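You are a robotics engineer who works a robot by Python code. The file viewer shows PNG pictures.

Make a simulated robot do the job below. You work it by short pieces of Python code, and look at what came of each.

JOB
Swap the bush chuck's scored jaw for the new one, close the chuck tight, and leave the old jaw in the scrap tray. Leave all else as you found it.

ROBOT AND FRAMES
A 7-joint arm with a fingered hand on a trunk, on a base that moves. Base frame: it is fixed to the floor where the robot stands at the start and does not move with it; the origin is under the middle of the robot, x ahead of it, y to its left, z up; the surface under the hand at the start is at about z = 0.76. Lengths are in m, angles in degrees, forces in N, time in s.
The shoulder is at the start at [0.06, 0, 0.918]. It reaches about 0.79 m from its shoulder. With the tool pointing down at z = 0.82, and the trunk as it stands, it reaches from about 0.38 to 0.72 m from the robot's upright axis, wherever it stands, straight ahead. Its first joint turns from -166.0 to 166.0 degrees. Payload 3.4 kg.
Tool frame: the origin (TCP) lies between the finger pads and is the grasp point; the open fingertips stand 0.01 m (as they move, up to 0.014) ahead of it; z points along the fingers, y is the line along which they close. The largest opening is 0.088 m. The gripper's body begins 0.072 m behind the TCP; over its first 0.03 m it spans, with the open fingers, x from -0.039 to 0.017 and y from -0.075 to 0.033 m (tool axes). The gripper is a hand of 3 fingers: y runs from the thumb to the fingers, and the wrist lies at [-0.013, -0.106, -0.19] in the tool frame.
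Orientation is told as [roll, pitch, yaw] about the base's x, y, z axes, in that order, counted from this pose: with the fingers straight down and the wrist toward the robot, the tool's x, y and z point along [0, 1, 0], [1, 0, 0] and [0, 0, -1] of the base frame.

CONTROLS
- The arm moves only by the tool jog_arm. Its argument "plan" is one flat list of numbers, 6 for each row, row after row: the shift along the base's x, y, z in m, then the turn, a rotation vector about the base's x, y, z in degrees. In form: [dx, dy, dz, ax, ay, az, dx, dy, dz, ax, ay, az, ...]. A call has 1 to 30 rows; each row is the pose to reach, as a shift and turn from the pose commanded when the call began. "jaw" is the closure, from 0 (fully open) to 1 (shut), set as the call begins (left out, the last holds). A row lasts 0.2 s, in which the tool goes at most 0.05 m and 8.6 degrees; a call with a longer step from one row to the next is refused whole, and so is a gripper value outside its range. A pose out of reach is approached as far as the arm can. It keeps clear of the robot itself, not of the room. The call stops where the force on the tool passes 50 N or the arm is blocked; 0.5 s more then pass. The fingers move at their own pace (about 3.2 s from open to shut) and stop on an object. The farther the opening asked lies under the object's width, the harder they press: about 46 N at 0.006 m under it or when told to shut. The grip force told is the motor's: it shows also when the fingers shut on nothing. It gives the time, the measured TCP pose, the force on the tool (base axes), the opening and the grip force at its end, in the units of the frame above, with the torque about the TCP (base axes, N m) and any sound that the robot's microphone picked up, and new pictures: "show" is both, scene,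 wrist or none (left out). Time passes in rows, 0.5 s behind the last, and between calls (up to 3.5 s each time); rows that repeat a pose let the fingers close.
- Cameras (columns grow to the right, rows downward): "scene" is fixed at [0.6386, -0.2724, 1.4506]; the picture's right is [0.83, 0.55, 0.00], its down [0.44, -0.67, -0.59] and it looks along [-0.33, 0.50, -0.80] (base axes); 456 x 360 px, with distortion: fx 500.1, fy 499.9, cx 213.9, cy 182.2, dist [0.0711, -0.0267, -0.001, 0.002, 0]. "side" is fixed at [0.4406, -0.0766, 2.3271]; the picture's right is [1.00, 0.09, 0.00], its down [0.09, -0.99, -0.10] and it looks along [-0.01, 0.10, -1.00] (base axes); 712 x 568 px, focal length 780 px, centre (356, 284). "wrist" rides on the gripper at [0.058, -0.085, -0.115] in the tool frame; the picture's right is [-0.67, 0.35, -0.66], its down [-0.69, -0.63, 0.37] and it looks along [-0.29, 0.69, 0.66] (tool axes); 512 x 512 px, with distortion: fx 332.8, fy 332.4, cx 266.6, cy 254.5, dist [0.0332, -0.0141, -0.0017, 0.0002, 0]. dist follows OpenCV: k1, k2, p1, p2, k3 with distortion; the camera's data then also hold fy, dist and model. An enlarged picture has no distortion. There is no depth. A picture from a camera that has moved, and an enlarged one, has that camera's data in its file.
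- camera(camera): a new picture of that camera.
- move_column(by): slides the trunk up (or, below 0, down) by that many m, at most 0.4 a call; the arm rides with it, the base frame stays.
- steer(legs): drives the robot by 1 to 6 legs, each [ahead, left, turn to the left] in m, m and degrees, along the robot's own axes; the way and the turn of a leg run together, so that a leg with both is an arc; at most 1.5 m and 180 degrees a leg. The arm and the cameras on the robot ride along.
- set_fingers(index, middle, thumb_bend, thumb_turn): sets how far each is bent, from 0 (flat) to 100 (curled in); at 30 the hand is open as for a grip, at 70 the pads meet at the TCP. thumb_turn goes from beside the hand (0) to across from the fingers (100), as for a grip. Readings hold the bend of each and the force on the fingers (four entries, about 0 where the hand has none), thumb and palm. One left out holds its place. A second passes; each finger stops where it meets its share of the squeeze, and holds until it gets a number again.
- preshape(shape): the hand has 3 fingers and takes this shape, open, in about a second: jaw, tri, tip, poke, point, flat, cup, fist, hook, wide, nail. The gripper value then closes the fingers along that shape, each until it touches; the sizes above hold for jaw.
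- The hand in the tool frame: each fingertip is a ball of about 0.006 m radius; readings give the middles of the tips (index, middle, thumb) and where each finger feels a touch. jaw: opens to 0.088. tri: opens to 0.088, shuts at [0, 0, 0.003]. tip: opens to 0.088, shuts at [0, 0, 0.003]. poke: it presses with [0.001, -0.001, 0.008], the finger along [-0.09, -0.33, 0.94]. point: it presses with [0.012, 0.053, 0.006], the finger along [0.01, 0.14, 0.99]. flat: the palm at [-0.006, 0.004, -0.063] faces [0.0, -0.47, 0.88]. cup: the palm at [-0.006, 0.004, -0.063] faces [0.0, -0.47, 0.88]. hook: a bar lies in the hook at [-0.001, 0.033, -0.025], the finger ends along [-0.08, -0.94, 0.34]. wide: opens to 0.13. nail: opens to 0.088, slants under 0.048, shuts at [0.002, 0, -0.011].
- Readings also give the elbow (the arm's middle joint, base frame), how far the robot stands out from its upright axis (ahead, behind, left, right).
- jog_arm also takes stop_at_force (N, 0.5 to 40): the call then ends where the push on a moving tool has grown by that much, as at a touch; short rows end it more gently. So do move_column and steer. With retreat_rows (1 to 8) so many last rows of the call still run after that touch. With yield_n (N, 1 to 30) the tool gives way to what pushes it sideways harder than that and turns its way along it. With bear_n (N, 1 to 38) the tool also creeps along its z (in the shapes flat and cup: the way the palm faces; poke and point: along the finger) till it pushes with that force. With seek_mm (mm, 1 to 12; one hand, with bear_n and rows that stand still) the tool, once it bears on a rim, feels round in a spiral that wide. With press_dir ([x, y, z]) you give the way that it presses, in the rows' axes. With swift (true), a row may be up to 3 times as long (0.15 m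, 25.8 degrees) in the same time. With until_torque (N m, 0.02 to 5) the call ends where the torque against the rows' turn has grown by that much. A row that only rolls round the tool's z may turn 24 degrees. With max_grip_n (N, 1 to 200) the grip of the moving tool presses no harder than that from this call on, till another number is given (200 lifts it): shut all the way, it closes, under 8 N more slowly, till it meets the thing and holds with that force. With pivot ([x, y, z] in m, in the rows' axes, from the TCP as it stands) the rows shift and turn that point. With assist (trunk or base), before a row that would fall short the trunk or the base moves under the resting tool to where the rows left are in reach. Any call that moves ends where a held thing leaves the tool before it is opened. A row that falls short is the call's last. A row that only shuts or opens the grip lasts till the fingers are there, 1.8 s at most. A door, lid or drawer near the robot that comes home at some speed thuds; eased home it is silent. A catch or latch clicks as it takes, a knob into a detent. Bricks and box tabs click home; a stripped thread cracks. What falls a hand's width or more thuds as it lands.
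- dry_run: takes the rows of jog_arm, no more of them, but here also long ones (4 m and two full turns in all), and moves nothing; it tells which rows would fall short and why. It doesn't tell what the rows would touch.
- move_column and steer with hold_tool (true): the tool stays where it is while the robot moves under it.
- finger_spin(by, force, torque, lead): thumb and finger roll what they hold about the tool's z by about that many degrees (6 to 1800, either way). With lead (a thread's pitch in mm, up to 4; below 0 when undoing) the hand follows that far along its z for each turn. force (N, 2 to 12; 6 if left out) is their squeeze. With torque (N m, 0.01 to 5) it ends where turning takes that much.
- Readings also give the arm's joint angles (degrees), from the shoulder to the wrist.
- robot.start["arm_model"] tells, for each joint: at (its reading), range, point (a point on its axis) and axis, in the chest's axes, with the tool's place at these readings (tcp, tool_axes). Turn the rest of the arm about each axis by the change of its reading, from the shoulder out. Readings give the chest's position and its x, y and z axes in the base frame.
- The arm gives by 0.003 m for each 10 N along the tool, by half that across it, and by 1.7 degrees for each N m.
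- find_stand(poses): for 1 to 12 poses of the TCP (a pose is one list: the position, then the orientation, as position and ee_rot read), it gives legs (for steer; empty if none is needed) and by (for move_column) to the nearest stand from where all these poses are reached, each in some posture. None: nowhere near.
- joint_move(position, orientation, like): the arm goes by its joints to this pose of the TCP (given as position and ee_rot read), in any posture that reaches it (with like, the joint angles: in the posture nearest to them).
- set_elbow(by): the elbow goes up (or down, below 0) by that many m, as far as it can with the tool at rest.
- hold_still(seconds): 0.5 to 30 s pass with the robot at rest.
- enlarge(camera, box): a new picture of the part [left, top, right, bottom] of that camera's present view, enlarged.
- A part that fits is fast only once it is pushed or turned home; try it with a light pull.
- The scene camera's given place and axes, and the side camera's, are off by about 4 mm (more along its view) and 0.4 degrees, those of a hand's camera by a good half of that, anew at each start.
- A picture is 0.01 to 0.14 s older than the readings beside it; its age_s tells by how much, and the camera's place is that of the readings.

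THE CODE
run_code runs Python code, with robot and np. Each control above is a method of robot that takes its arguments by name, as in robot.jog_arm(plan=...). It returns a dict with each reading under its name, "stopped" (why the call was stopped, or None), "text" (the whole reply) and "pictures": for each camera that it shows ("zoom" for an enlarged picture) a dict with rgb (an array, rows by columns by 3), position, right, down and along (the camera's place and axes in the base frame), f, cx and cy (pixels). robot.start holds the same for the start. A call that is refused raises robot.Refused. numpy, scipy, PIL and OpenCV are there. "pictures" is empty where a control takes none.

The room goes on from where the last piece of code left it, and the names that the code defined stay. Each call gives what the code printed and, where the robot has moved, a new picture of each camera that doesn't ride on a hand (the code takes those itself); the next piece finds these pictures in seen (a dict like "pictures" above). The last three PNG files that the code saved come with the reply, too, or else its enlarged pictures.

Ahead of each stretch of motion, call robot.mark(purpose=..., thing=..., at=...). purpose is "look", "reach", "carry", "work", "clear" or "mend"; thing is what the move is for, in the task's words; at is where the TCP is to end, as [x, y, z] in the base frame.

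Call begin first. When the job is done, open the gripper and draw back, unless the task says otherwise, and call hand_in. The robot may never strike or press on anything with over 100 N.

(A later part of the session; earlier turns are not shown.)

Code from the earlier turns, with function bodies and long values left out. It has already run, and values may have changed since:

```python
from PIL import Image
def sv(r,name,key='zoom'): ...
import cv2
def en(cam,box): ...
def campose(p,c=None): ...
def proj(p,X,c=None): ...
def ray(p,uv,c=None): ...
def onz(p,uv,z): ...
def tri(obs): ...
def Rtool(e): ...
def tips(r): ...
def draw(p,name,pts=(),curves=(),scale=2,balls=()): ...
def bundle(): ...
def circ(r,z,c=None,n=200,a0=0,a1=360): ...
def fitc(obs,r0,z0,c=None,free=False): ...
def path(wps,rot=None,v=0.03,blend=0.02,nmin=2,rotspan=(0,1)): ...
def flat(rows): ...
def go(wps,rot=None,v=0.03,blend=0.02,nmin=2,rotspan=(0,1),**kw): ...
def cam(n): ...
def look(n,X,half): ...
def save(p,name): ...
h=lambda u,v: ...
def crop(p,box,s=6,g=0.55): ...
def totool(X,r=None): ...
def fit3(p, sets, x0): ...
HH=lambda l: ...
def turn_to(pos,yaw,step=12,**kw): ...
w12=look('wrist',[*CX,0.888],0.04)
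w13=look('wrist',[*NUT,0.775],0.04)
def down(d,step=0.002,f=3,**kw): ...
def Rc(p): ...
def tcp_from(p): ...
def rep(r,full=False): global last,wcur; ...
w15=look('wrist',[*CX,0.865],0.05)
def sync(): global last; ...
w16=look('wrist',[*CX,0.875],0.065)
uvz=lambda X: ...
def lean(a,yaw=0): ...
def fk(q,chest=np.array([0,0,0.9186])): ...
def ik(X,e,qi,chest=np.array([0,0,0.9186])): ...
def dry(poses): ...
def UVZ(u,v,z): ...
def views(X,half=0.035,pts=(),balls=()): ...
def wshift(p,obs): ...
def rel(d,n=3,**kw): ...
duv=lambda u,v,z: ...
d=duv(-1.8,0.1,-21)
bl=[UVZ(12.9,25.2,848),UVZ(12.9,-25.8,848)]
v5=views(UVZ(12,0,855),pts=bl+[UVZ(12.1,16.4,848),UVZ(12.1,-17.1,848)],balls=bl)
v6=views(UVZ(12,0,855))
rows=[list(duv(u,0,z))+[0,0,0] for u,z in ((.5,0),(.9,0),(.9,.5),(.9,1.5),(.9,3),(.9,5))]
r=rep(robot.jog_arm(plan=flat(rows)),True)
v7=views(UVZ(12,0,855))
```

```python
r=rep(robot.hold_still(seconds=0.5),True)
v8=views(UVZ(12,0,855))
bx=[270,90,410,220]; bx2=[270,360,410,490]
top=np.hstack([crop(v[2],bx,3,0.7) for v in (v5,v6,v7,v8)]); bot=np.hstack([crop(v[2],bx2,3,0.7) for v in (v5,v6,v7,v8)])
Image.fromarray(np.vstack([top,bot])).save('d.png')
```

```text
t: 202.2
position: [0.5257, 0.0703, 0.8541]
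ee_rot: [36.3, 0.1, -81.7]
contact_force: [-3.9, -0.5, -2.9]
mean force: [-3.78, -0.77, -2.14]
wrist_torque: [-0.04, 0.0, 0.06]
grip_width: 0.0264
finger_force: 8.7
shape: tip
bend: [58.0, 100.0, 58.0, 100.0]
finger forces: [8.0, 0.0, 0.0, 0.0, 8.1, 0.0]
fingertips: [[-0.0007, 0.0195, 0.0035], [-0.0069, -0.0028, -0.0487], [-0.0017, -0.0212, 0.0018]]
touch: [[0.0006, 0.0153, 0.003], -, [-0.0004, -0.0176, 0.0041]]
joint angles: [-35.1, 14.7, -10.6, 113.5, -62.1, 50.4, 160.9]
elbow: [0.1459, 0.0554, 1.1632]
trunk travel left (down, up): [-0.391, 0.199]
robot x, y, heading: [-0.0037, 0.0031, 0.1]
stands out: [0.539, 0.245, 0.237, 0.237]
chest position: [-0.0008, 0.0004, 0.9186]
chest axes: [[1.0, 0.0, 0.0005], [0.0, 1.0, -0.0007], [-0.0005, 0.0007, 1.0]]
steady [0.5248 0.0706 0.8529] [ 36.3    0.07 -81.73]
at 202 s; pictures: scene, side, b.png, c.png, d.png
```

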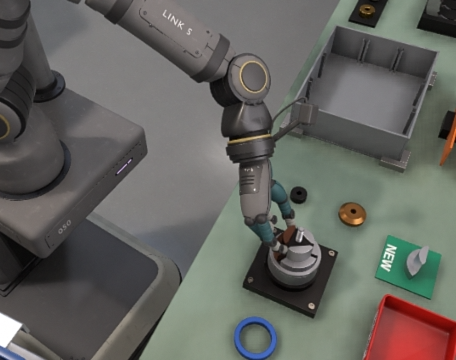

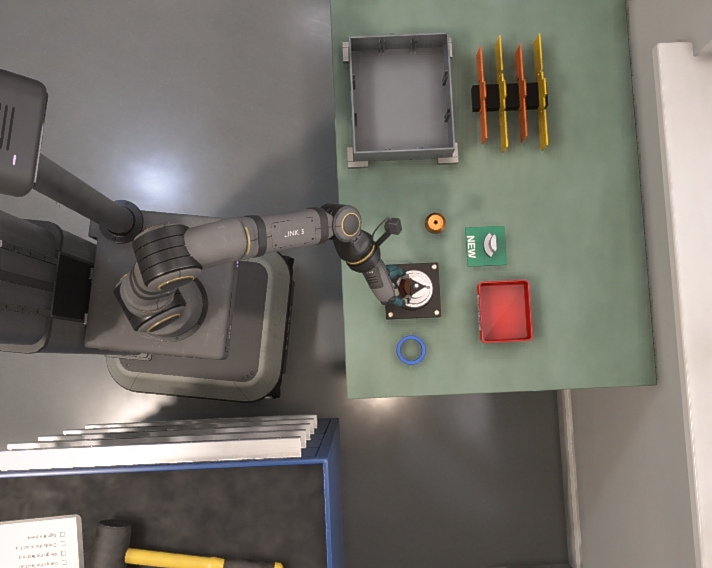

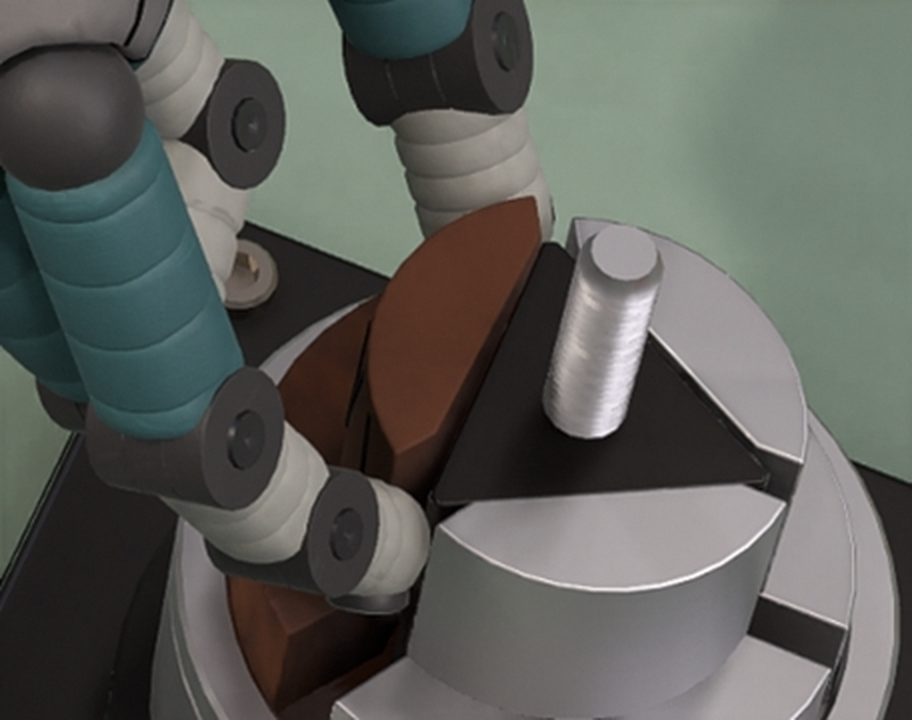

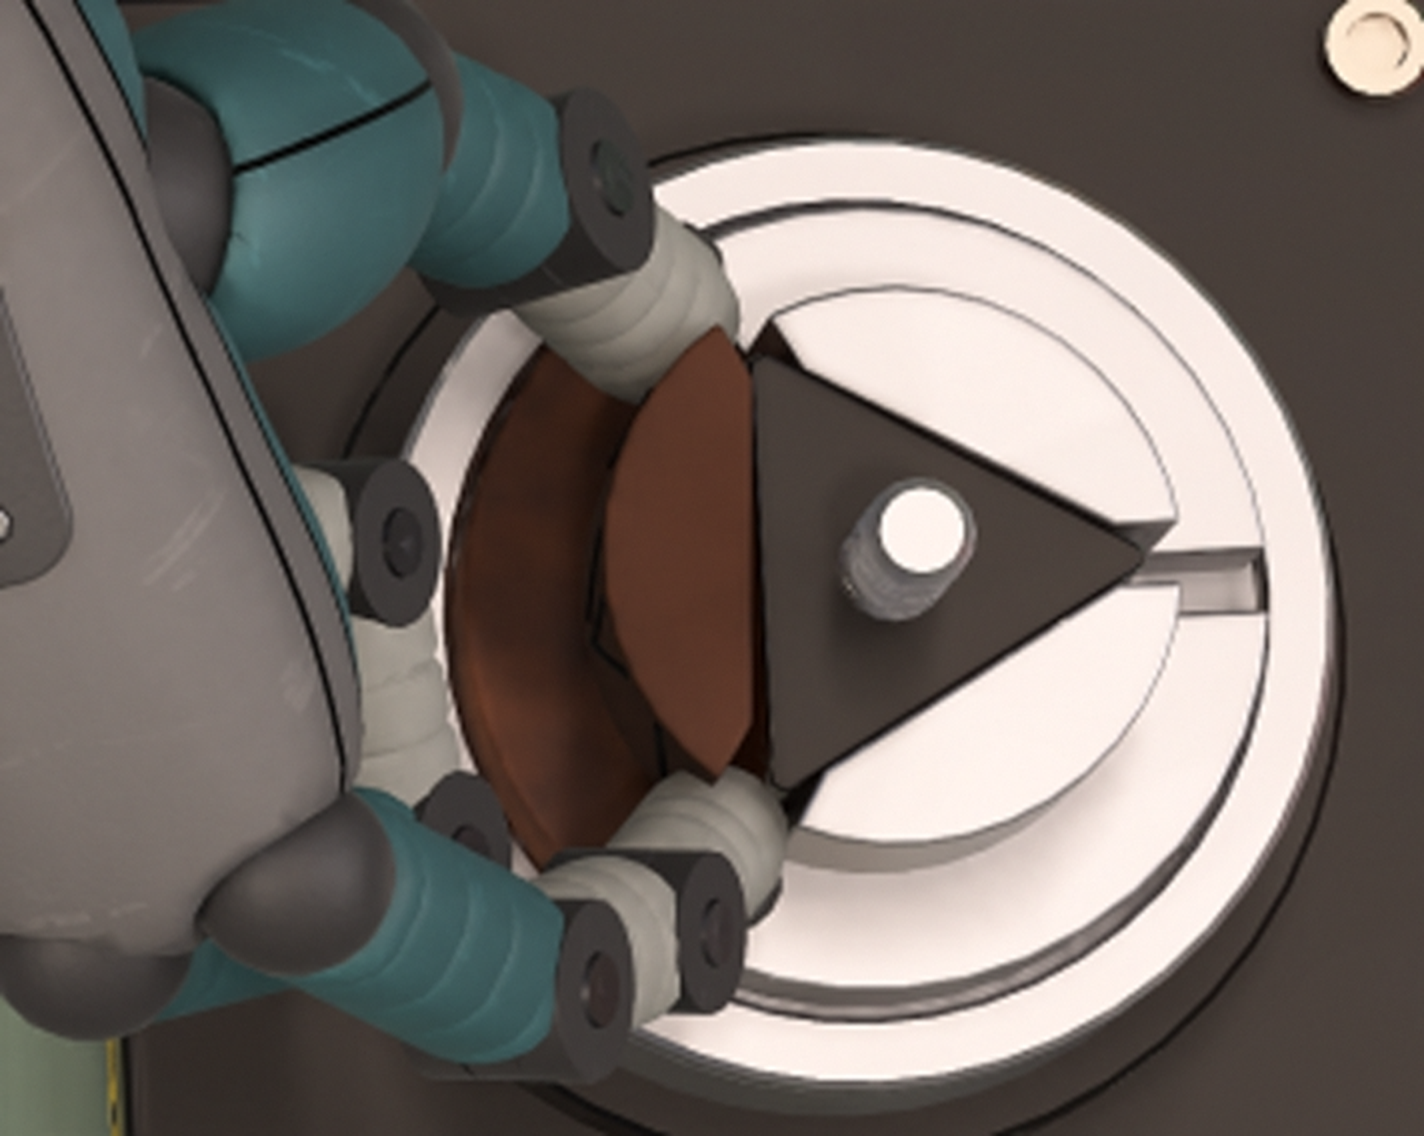

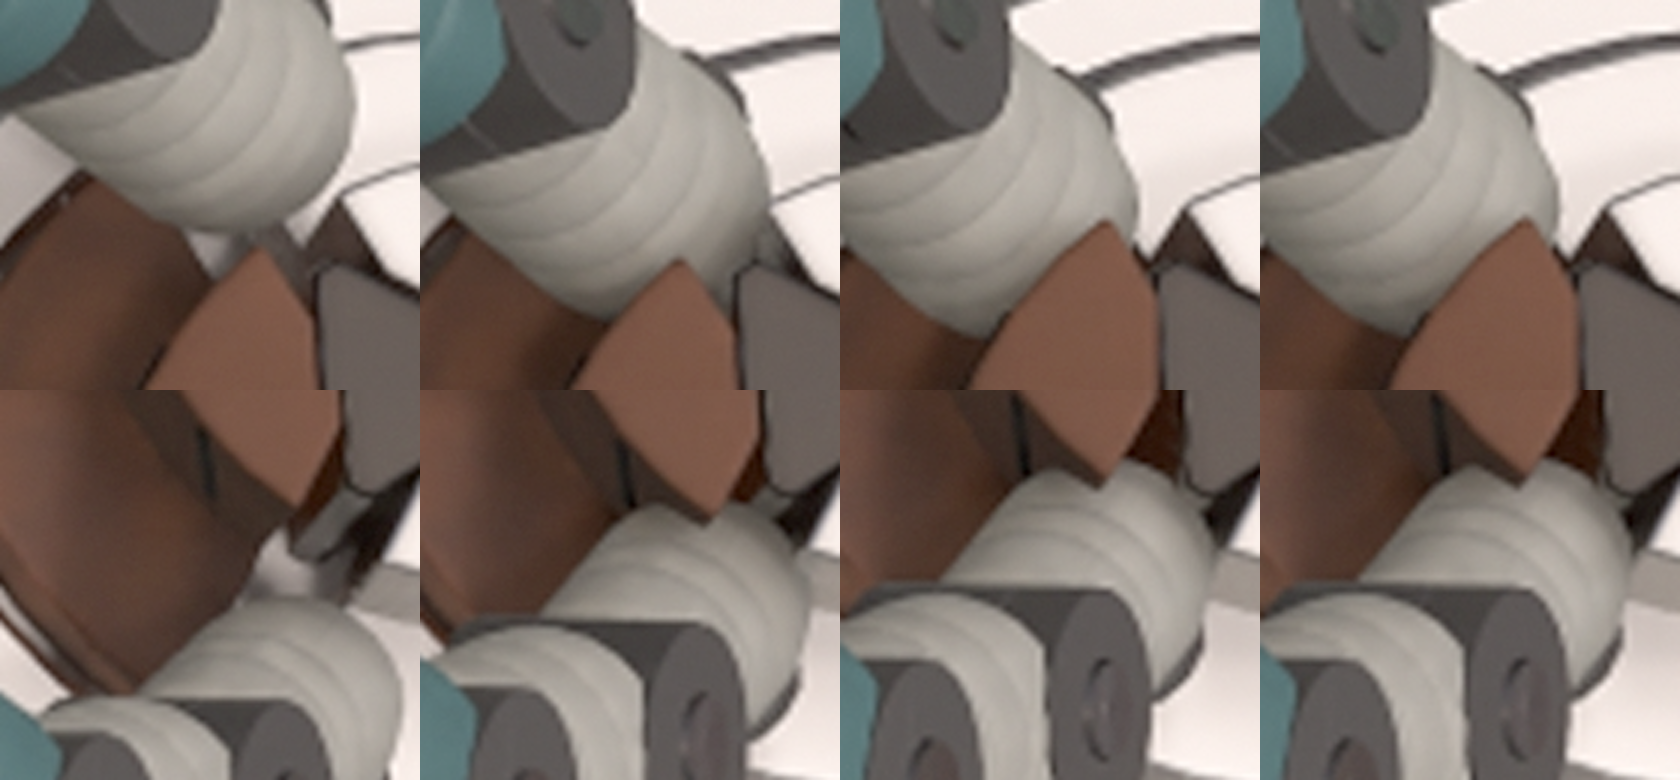

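```python
robot.mark(purpose='mend',thing="the scored jaw, grip it again",at=[0.5272,0.0697,0.849])
r=rel(duv(-1.3,-0.6,-4.3),n=3)
r=rel(duv(-0.6,0.3,0),n=2,jaw=0.57)
bl=[UVZ(11.6,24.6,848.5),UVZ(11.6,-25.3,848.5)]
v9=views(UVZ(12,0,855),pts=bl+[UVZ(12.1,16.4,858),UVZ(12.1,-17.1,858)],balls=bl)
```

```text
t 203.1 pos [0.5242 0.0703 0.8511] rot [ 36.4  -0.  -81.6] F [-6.9, -1.2, 0.0] T [0.02, 0.02, 0.09] w 0.0272 gf 9.1 ff [8.2, 0.0, 0.0, 0.1, 10.6, 0.0] stop None
    {'touch': [[-0.001, 0.0149, 0.003], None, [0.0023, -0.0181, 0.003]]}
t 205.3 pos [0.5274 0.0704 0.8497] rot [ 36.4   0.1 -81.8] F [0.3, -0.1, 0.1] T [-0.03, 0.04, -0.01] w 0.0388 gf 0.1 ff [0.0, 0.0, 0.1, 0.1, 0.1, 0.1] stop None
at 205 s; pictures: scene, side, a.png, b.png, c.png
```

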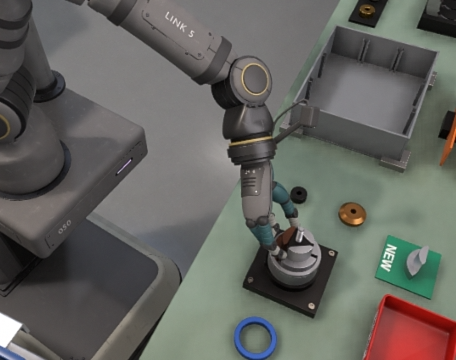

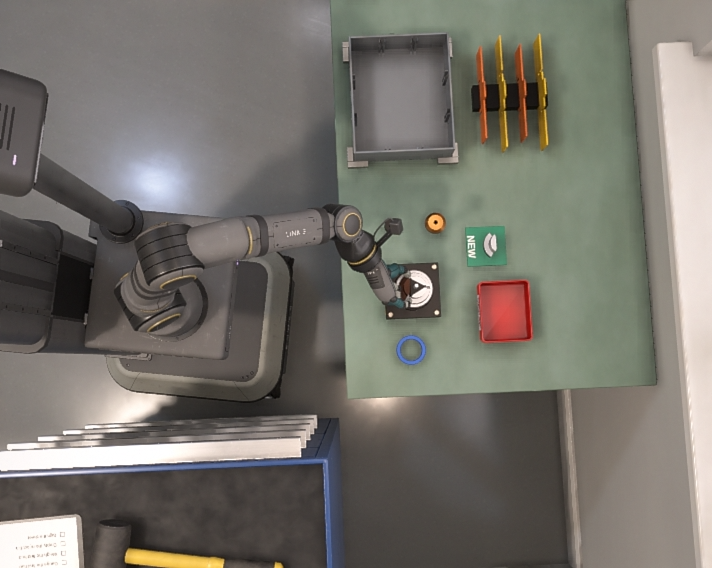

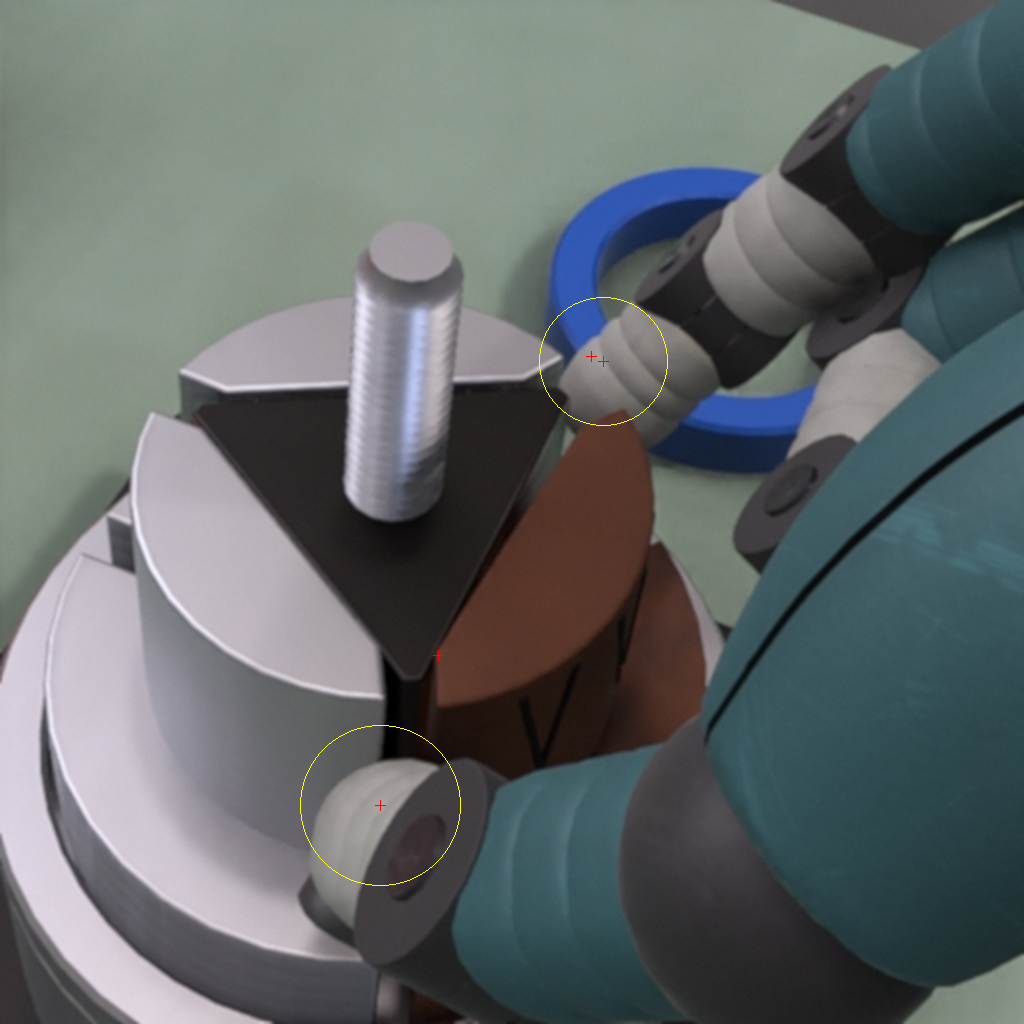

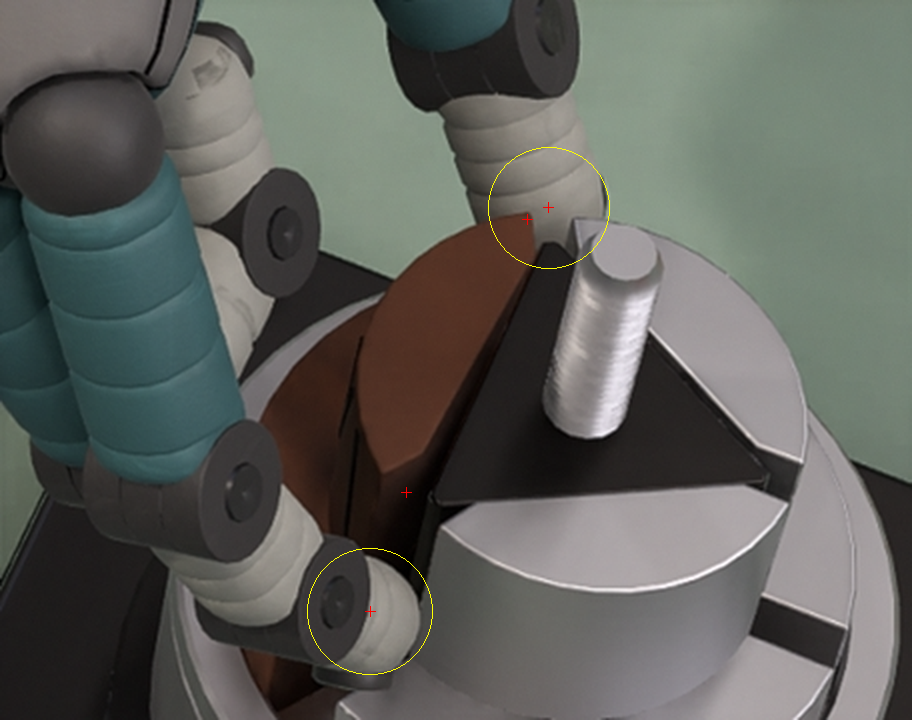

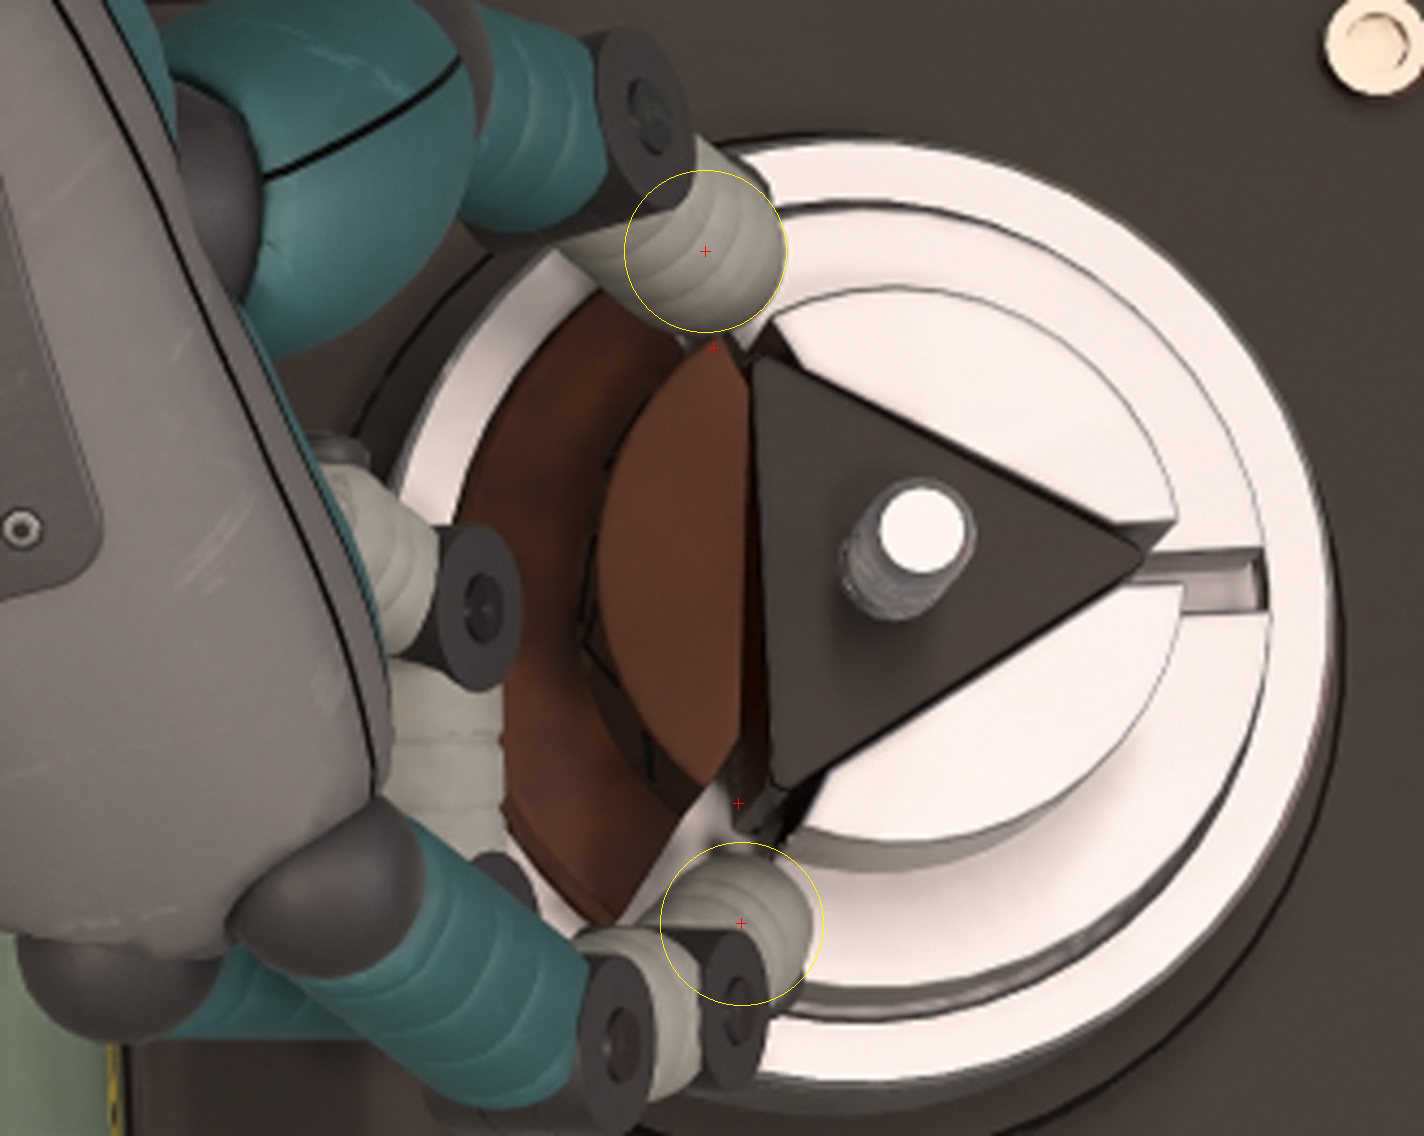

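```python
def reg(p,q,box):
    a=cv2.cvtColor(p['rgb'],cv2.COLOR_RGB2GRAY).astype('float32'); b=cv2.cvtColor(q['rgb'],cv2.COLOR_RGB2GRAY).astype('float32')
    t=a[box[1]:box[3],box[0]:box[2]]; W=np.array([[1,0,box[0]],[0,1,box[1]]],'float32')
    cc,W=cv2.findTransformECC(t,b,W,cv2.MOTION_TRANSLATION,(3,200,1e-6),None,3); return (W[:,2]-box[:2]).round(2)
print('scene px/mm z',proj(v7[1],UVZ(12,0,861))-proj(v7[1],UVZ(12,0,860)))
for n,bx in (('jaw top+',[235,90,272,112]),('jaw top-',[186,205,215,235]),('index',[150,235,215,300]),('thumb',[225,5,270,60]),('stud',[290,105,335,150]),('foot',[128,305,160,360])):
    print(n,reg(v7[1],v8[1],bx))
for n,bx in (('jaw +',[335,155,375,200]),('jaw -',[335,355,378,395]),('index',[335,425,400,500]),('thumb',[280,40,335,130]),('stud',[420,235,495,315])):
    print('side',n,reg(v7[2],v8[2],bx))
# cap in the hand: direction of its hole from the camera
for p,uv in ((w15,(544,488)),(w16,(769,392))):
    u_,v_=h(*uv); print('cap',np.array([(u_-p['cx'])/p['f'],(v_-p['cy'])/p['f']])*150)
for p,uv in ((w12,(608,481)),(w13,(609,506))):
    u_,v_=h(*uv); print('nut',np.array([(u_-p['cx'])/p['f'],(v_-p['cy'])/p['f']])*152)
a,b,c=v9
for n,s_,d_ in (('top+',(529,212),(720,336)),('top-',(383,475),(702,788)),('in-',(420,456),(738,742)),('thumb',(545,199),(703,250)),('index',(358,612),(731,931))):
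    X,e=tri([(b,h(*s_)),(c,h(*d_))]); print(n,uvz(X),e)
```

```text
scene px/mm z [ 0.632  -2.6397]
jaw top+ [ 0.13 -0.36]
jaw top- [ 0.24 -0.59]
index [-0.29 -0.87]
thumb [-0.19  1.  ]
stud [-0.   -0.04]
foot [ 0.05 -0.11]
side jaw + [ 0.05 -0.2 ]
side jaw - [ 0.01 -0.41]
side index [-0.6  -0.26]
side thumb [0.41 0.16]
side stud [0. 0.]
cap [-2.8458 27.7062]
cap [-2.9382 27.7129]
nut [-4.5551 29.924 ]
nut [-4.3866 30.7064]
top+ [ 11.9  17.2 858.4] [np.float64(0.4), np.float64(0.4)]
top- [ 14.8 -15.9 857.4] [np.float64(0.1), np.float64(0.1)]
in- [ 12.1 -12.7 858. ] [np.float64(0.3), np.float64(0.3)]
thumb [ 12.   24.5 850. ] [np.float64(0.1), np.float64(0.1)]
index [ 12.5 -25.8 848.5] [np.float64(0.1), np.float64(0.1)]
at 205 s; pictures: none, as the robot has not moved
```

```python
d=duv(1.1,1.3,-0.5)
r=rep(robot.jog_arm(plan=flat([list(d*q)+[0,0,-5.0*q] for q in (.4,.8,1)])))
print(r['joint angles'])
bl=[UVZ(10.8,25.8,848.5),UVZ(15.65,-24.5,848.5)]
v10=views(UVZ(12,0,855),pts=bl+[UVZ(11.9,17.2,848.5),UVZ(14.8,-15.9,848.5)],balls=bl)
```

```text
t 206.3 pos [0.5264 0.0709 0.849 ] rot [ 36.5  -0.1 -86.5] F [-0.3, 0.5, 0.1] T [0.02, 0.0, 0.01] w 0.0393 gf 0.1 ff [0.1, 0.0, 0.0, 0.0, 0.0, 0.0] stop None
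[-35.7, 17.6, -10.3, 110.3, -59.6, 54.5, 163.0]
at 206 s; pictures: scene, side, a.png, b.png, c.png
```

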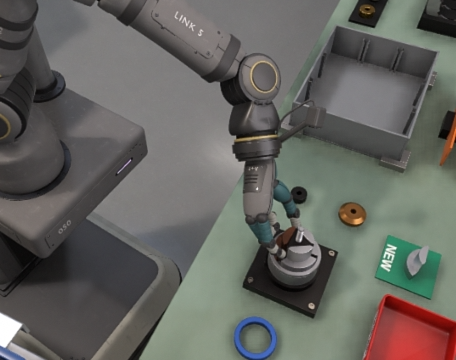

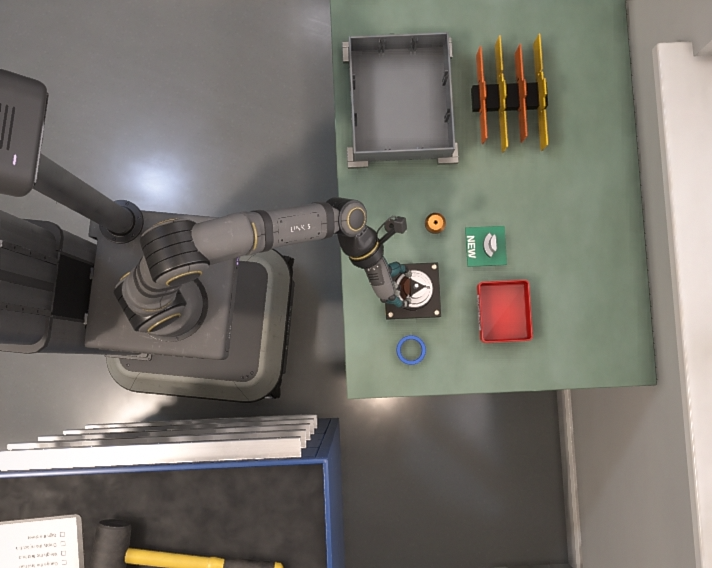

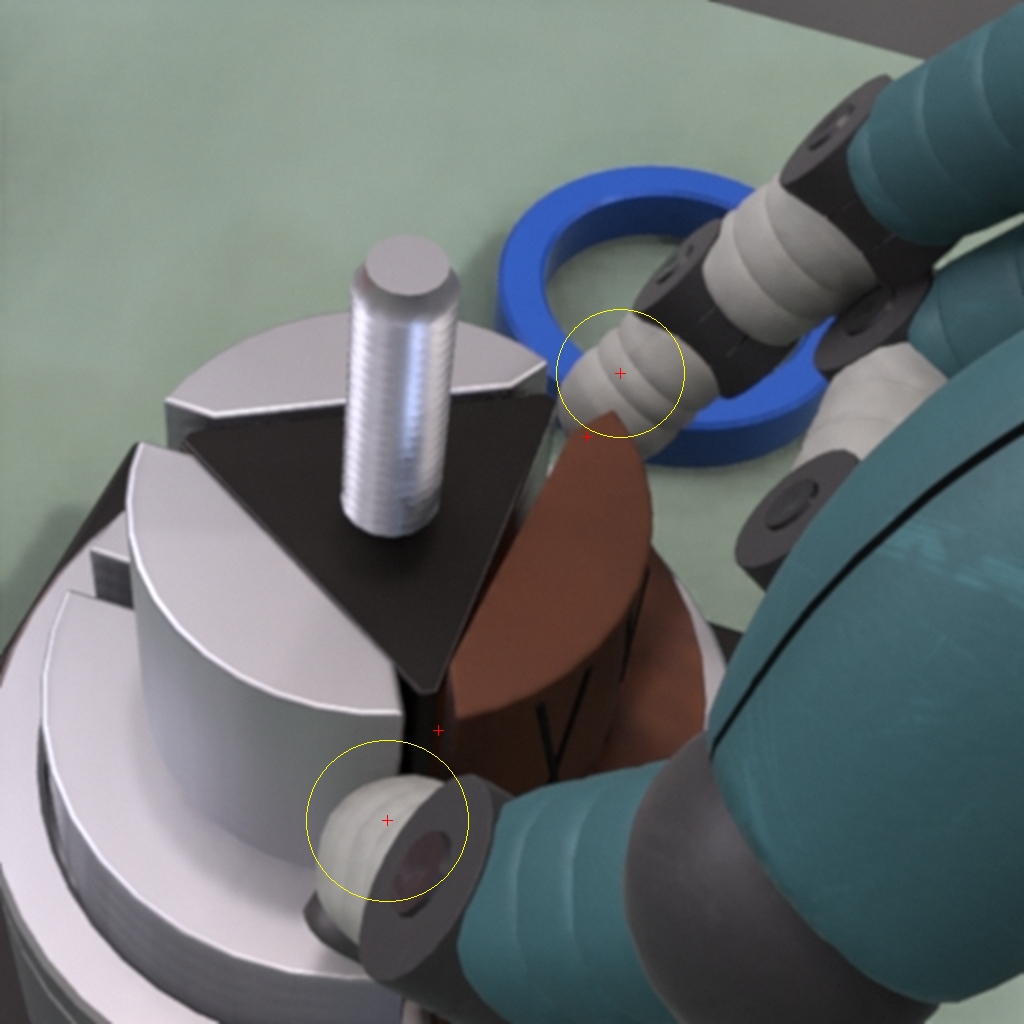

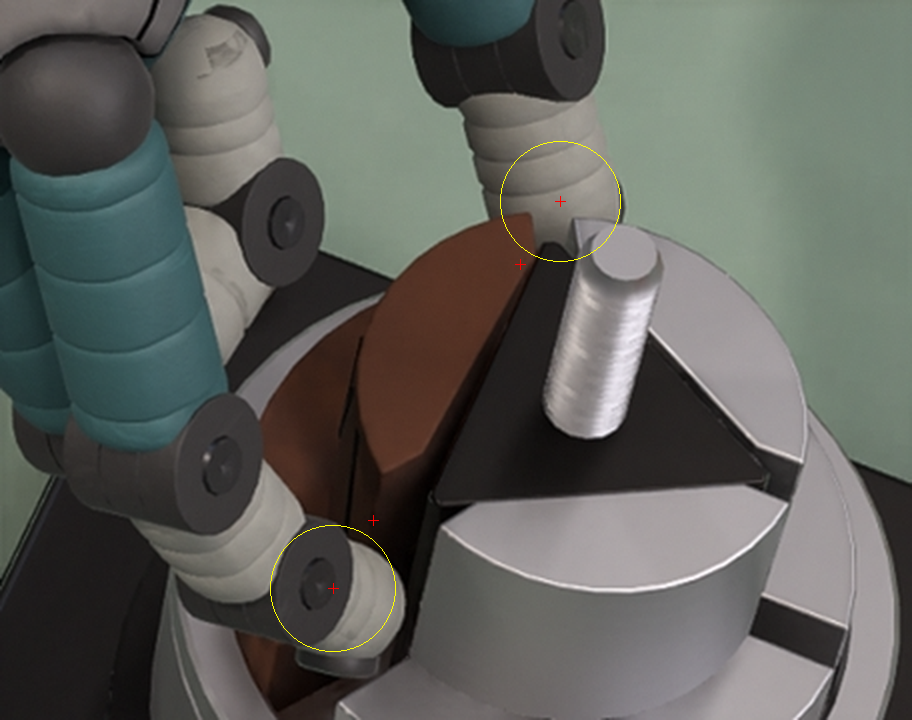

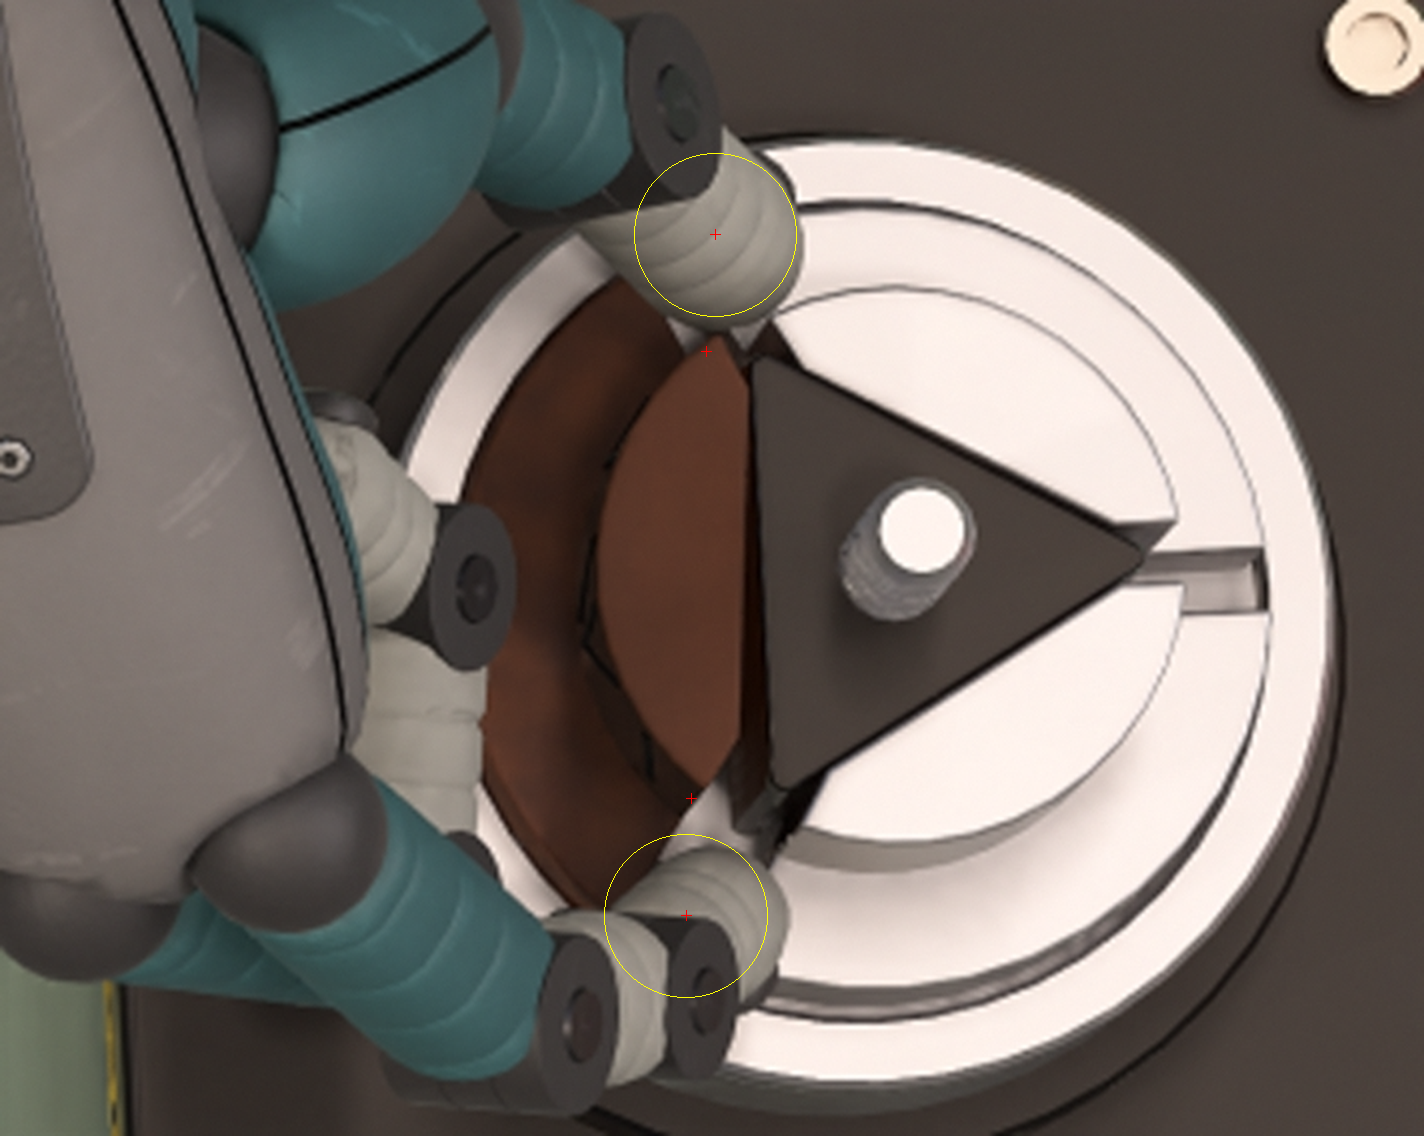

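```python
d=duv(0.9,0.8,0)
r=rep(robot.jog_arm(plan=flat([list(d*q)+[0,0,-1.1*q] for q in (.6,1)])))
v10=views(UVZ(12,0,855),pts=bl+[UVZ(11.9,17.2,848.5),UVZ(14.8,-15.9,848.5)],balls=bl)
```

```text
t 207.0 pos [0.5261 0.0719 0.8495] rot [ 36.5  -0.2 -87.7] F [1.2, 0.0, -0.7] T [0.01, 0.01, -0.03] w 0.0393 gf 0.0 ff [0.1, 0.0, 0.0, 0.0, 0.0, 0.0] stop None
at 207 s; pictures: scene, side, a.png, b.png, c.png
```

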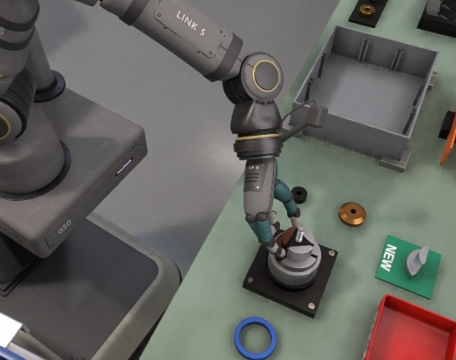

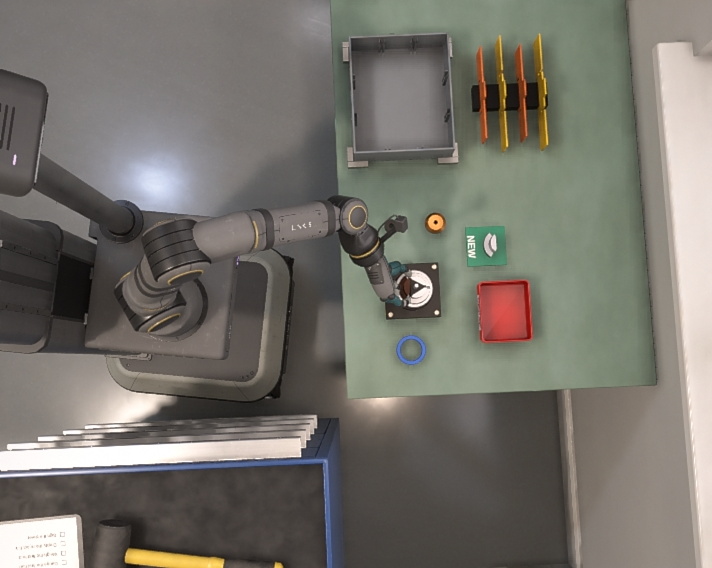

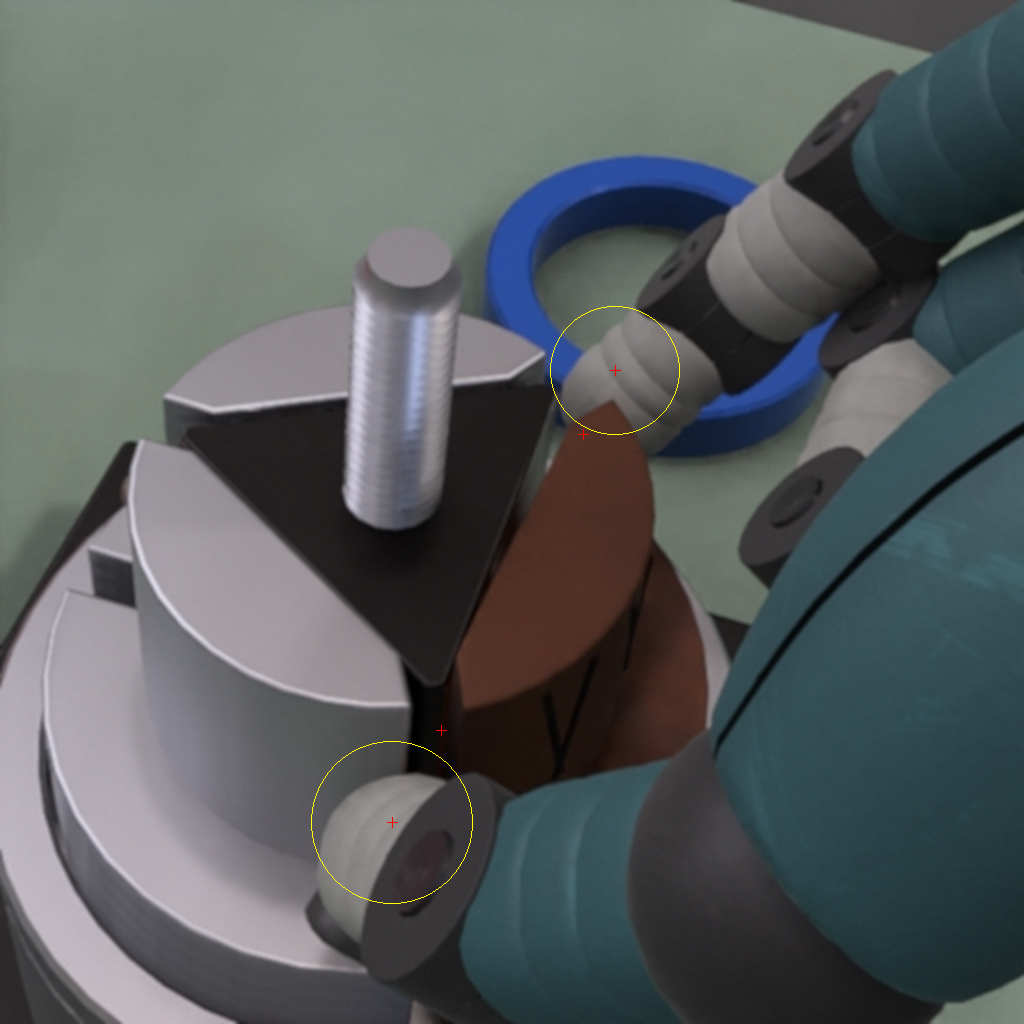

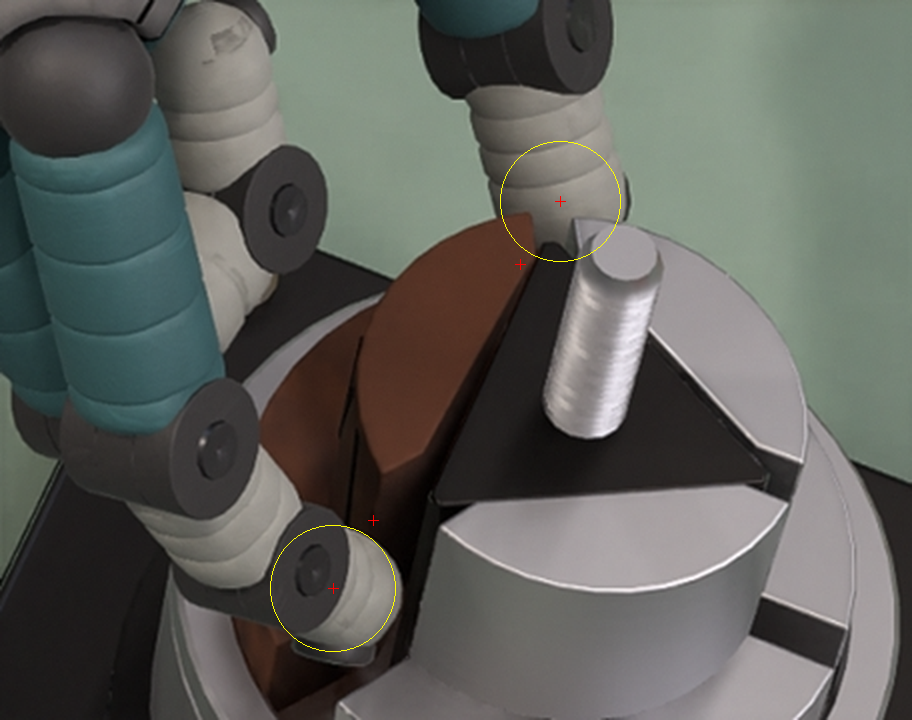

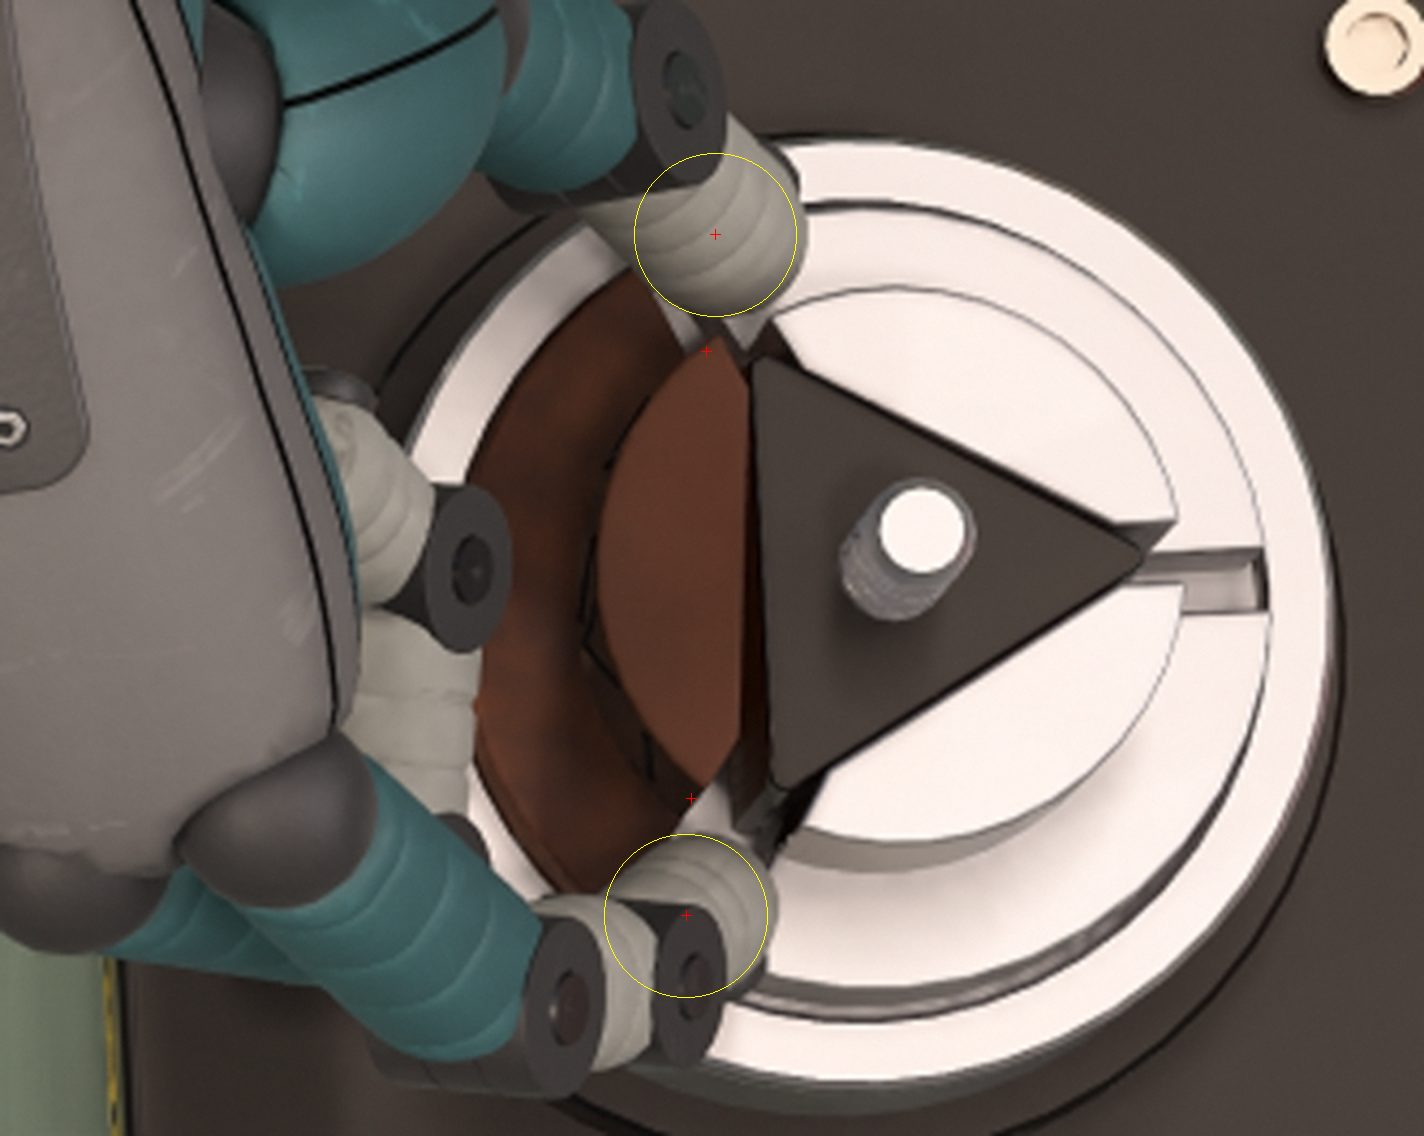

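```python
r=rel(duv(0.5,0,0),n=1)
v10=views(UVZ(12,0,855))
r=rep(robot.jog_arm(plan=[0]*24,jaw=1.0,max_grip_n=9),True)
old_grip=r
v11=views(UVZ(12,0,855))
def strip(vs):
    top=np.hstack([crop(v[2],[270,90,410,220],3,0.7) for v in vs]); bot=np.hstack([crop(v[2],[270,360,410,490],3,0.7) for v in vs])
    Image.fromarray(np.vstack([top,bot])).save('d.png')
strip([v10,v11])
```

```text
t 207.5 pos [0.5248 0.0716 0.8498] rot [ 36.5  -0.2 -87.7] F [-0.3, 0.0, -0.6] T [0.0, -0.02, 0.03] w 0.0393 gf 0.0 ff [0.1, 0.0, 0.0, 0.0, 0.1, 0.1] stop None
t: 209.2
position: [0.5252, 0.0724, 0.8494]
ee_rot: [36.4, -0.2, -87.7]
contact_force: [-2.4, 0.5, -0.2]
mean force: [-1.22, 0.19, 0.07]
wrist_torque: [0.0, -0.03, 0.01]
grip_width: 0.028
finger_force: 9.1
shape: tip
bend: [58.0, 100.0, 57.0, 100.0]
finger forces: [6.6, 0.0, 0.0, 0.1, 7.6, 0.1]
fingertips: [[-0.0004, 0.0191, 0.0034], [-0.0068, -0.003, -0.0479], [-0.0004, -0.021, 0.0022]]
touch: [[0.0007, 0.0157, 0.0042], -, [0.0014, -0.0173, 0.0027]]
joint angles: [-36.1, 17.9, -10.2, 109.8, -58.9, 55.8, 163.6]
elbow: [0.1532, 0.0639, 1.1562]
joints allow a turn about the tool's z of: [120.0, -80.0]
trunk travel left (down, up): [-0.392, 0.198]
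robot x, y, heading: [-0.0037, 0.0031, 0.1]
stands out: [0.536, 0.245, 0.237, 0.237]
chest position: [-0.0007, 0.0015, 0.9182]
chest axes: [[1.0, 0.0, 0.0006], [0.0, 1.0, -0.0009], [-0.0006, 0.0009, 1.0]]
steady [0.5245 0.0721 0.85  ] [ 36.43  -0.17 -87.71]
at 209 s; pictures: scene, side, b.png, c.png, d.png
```

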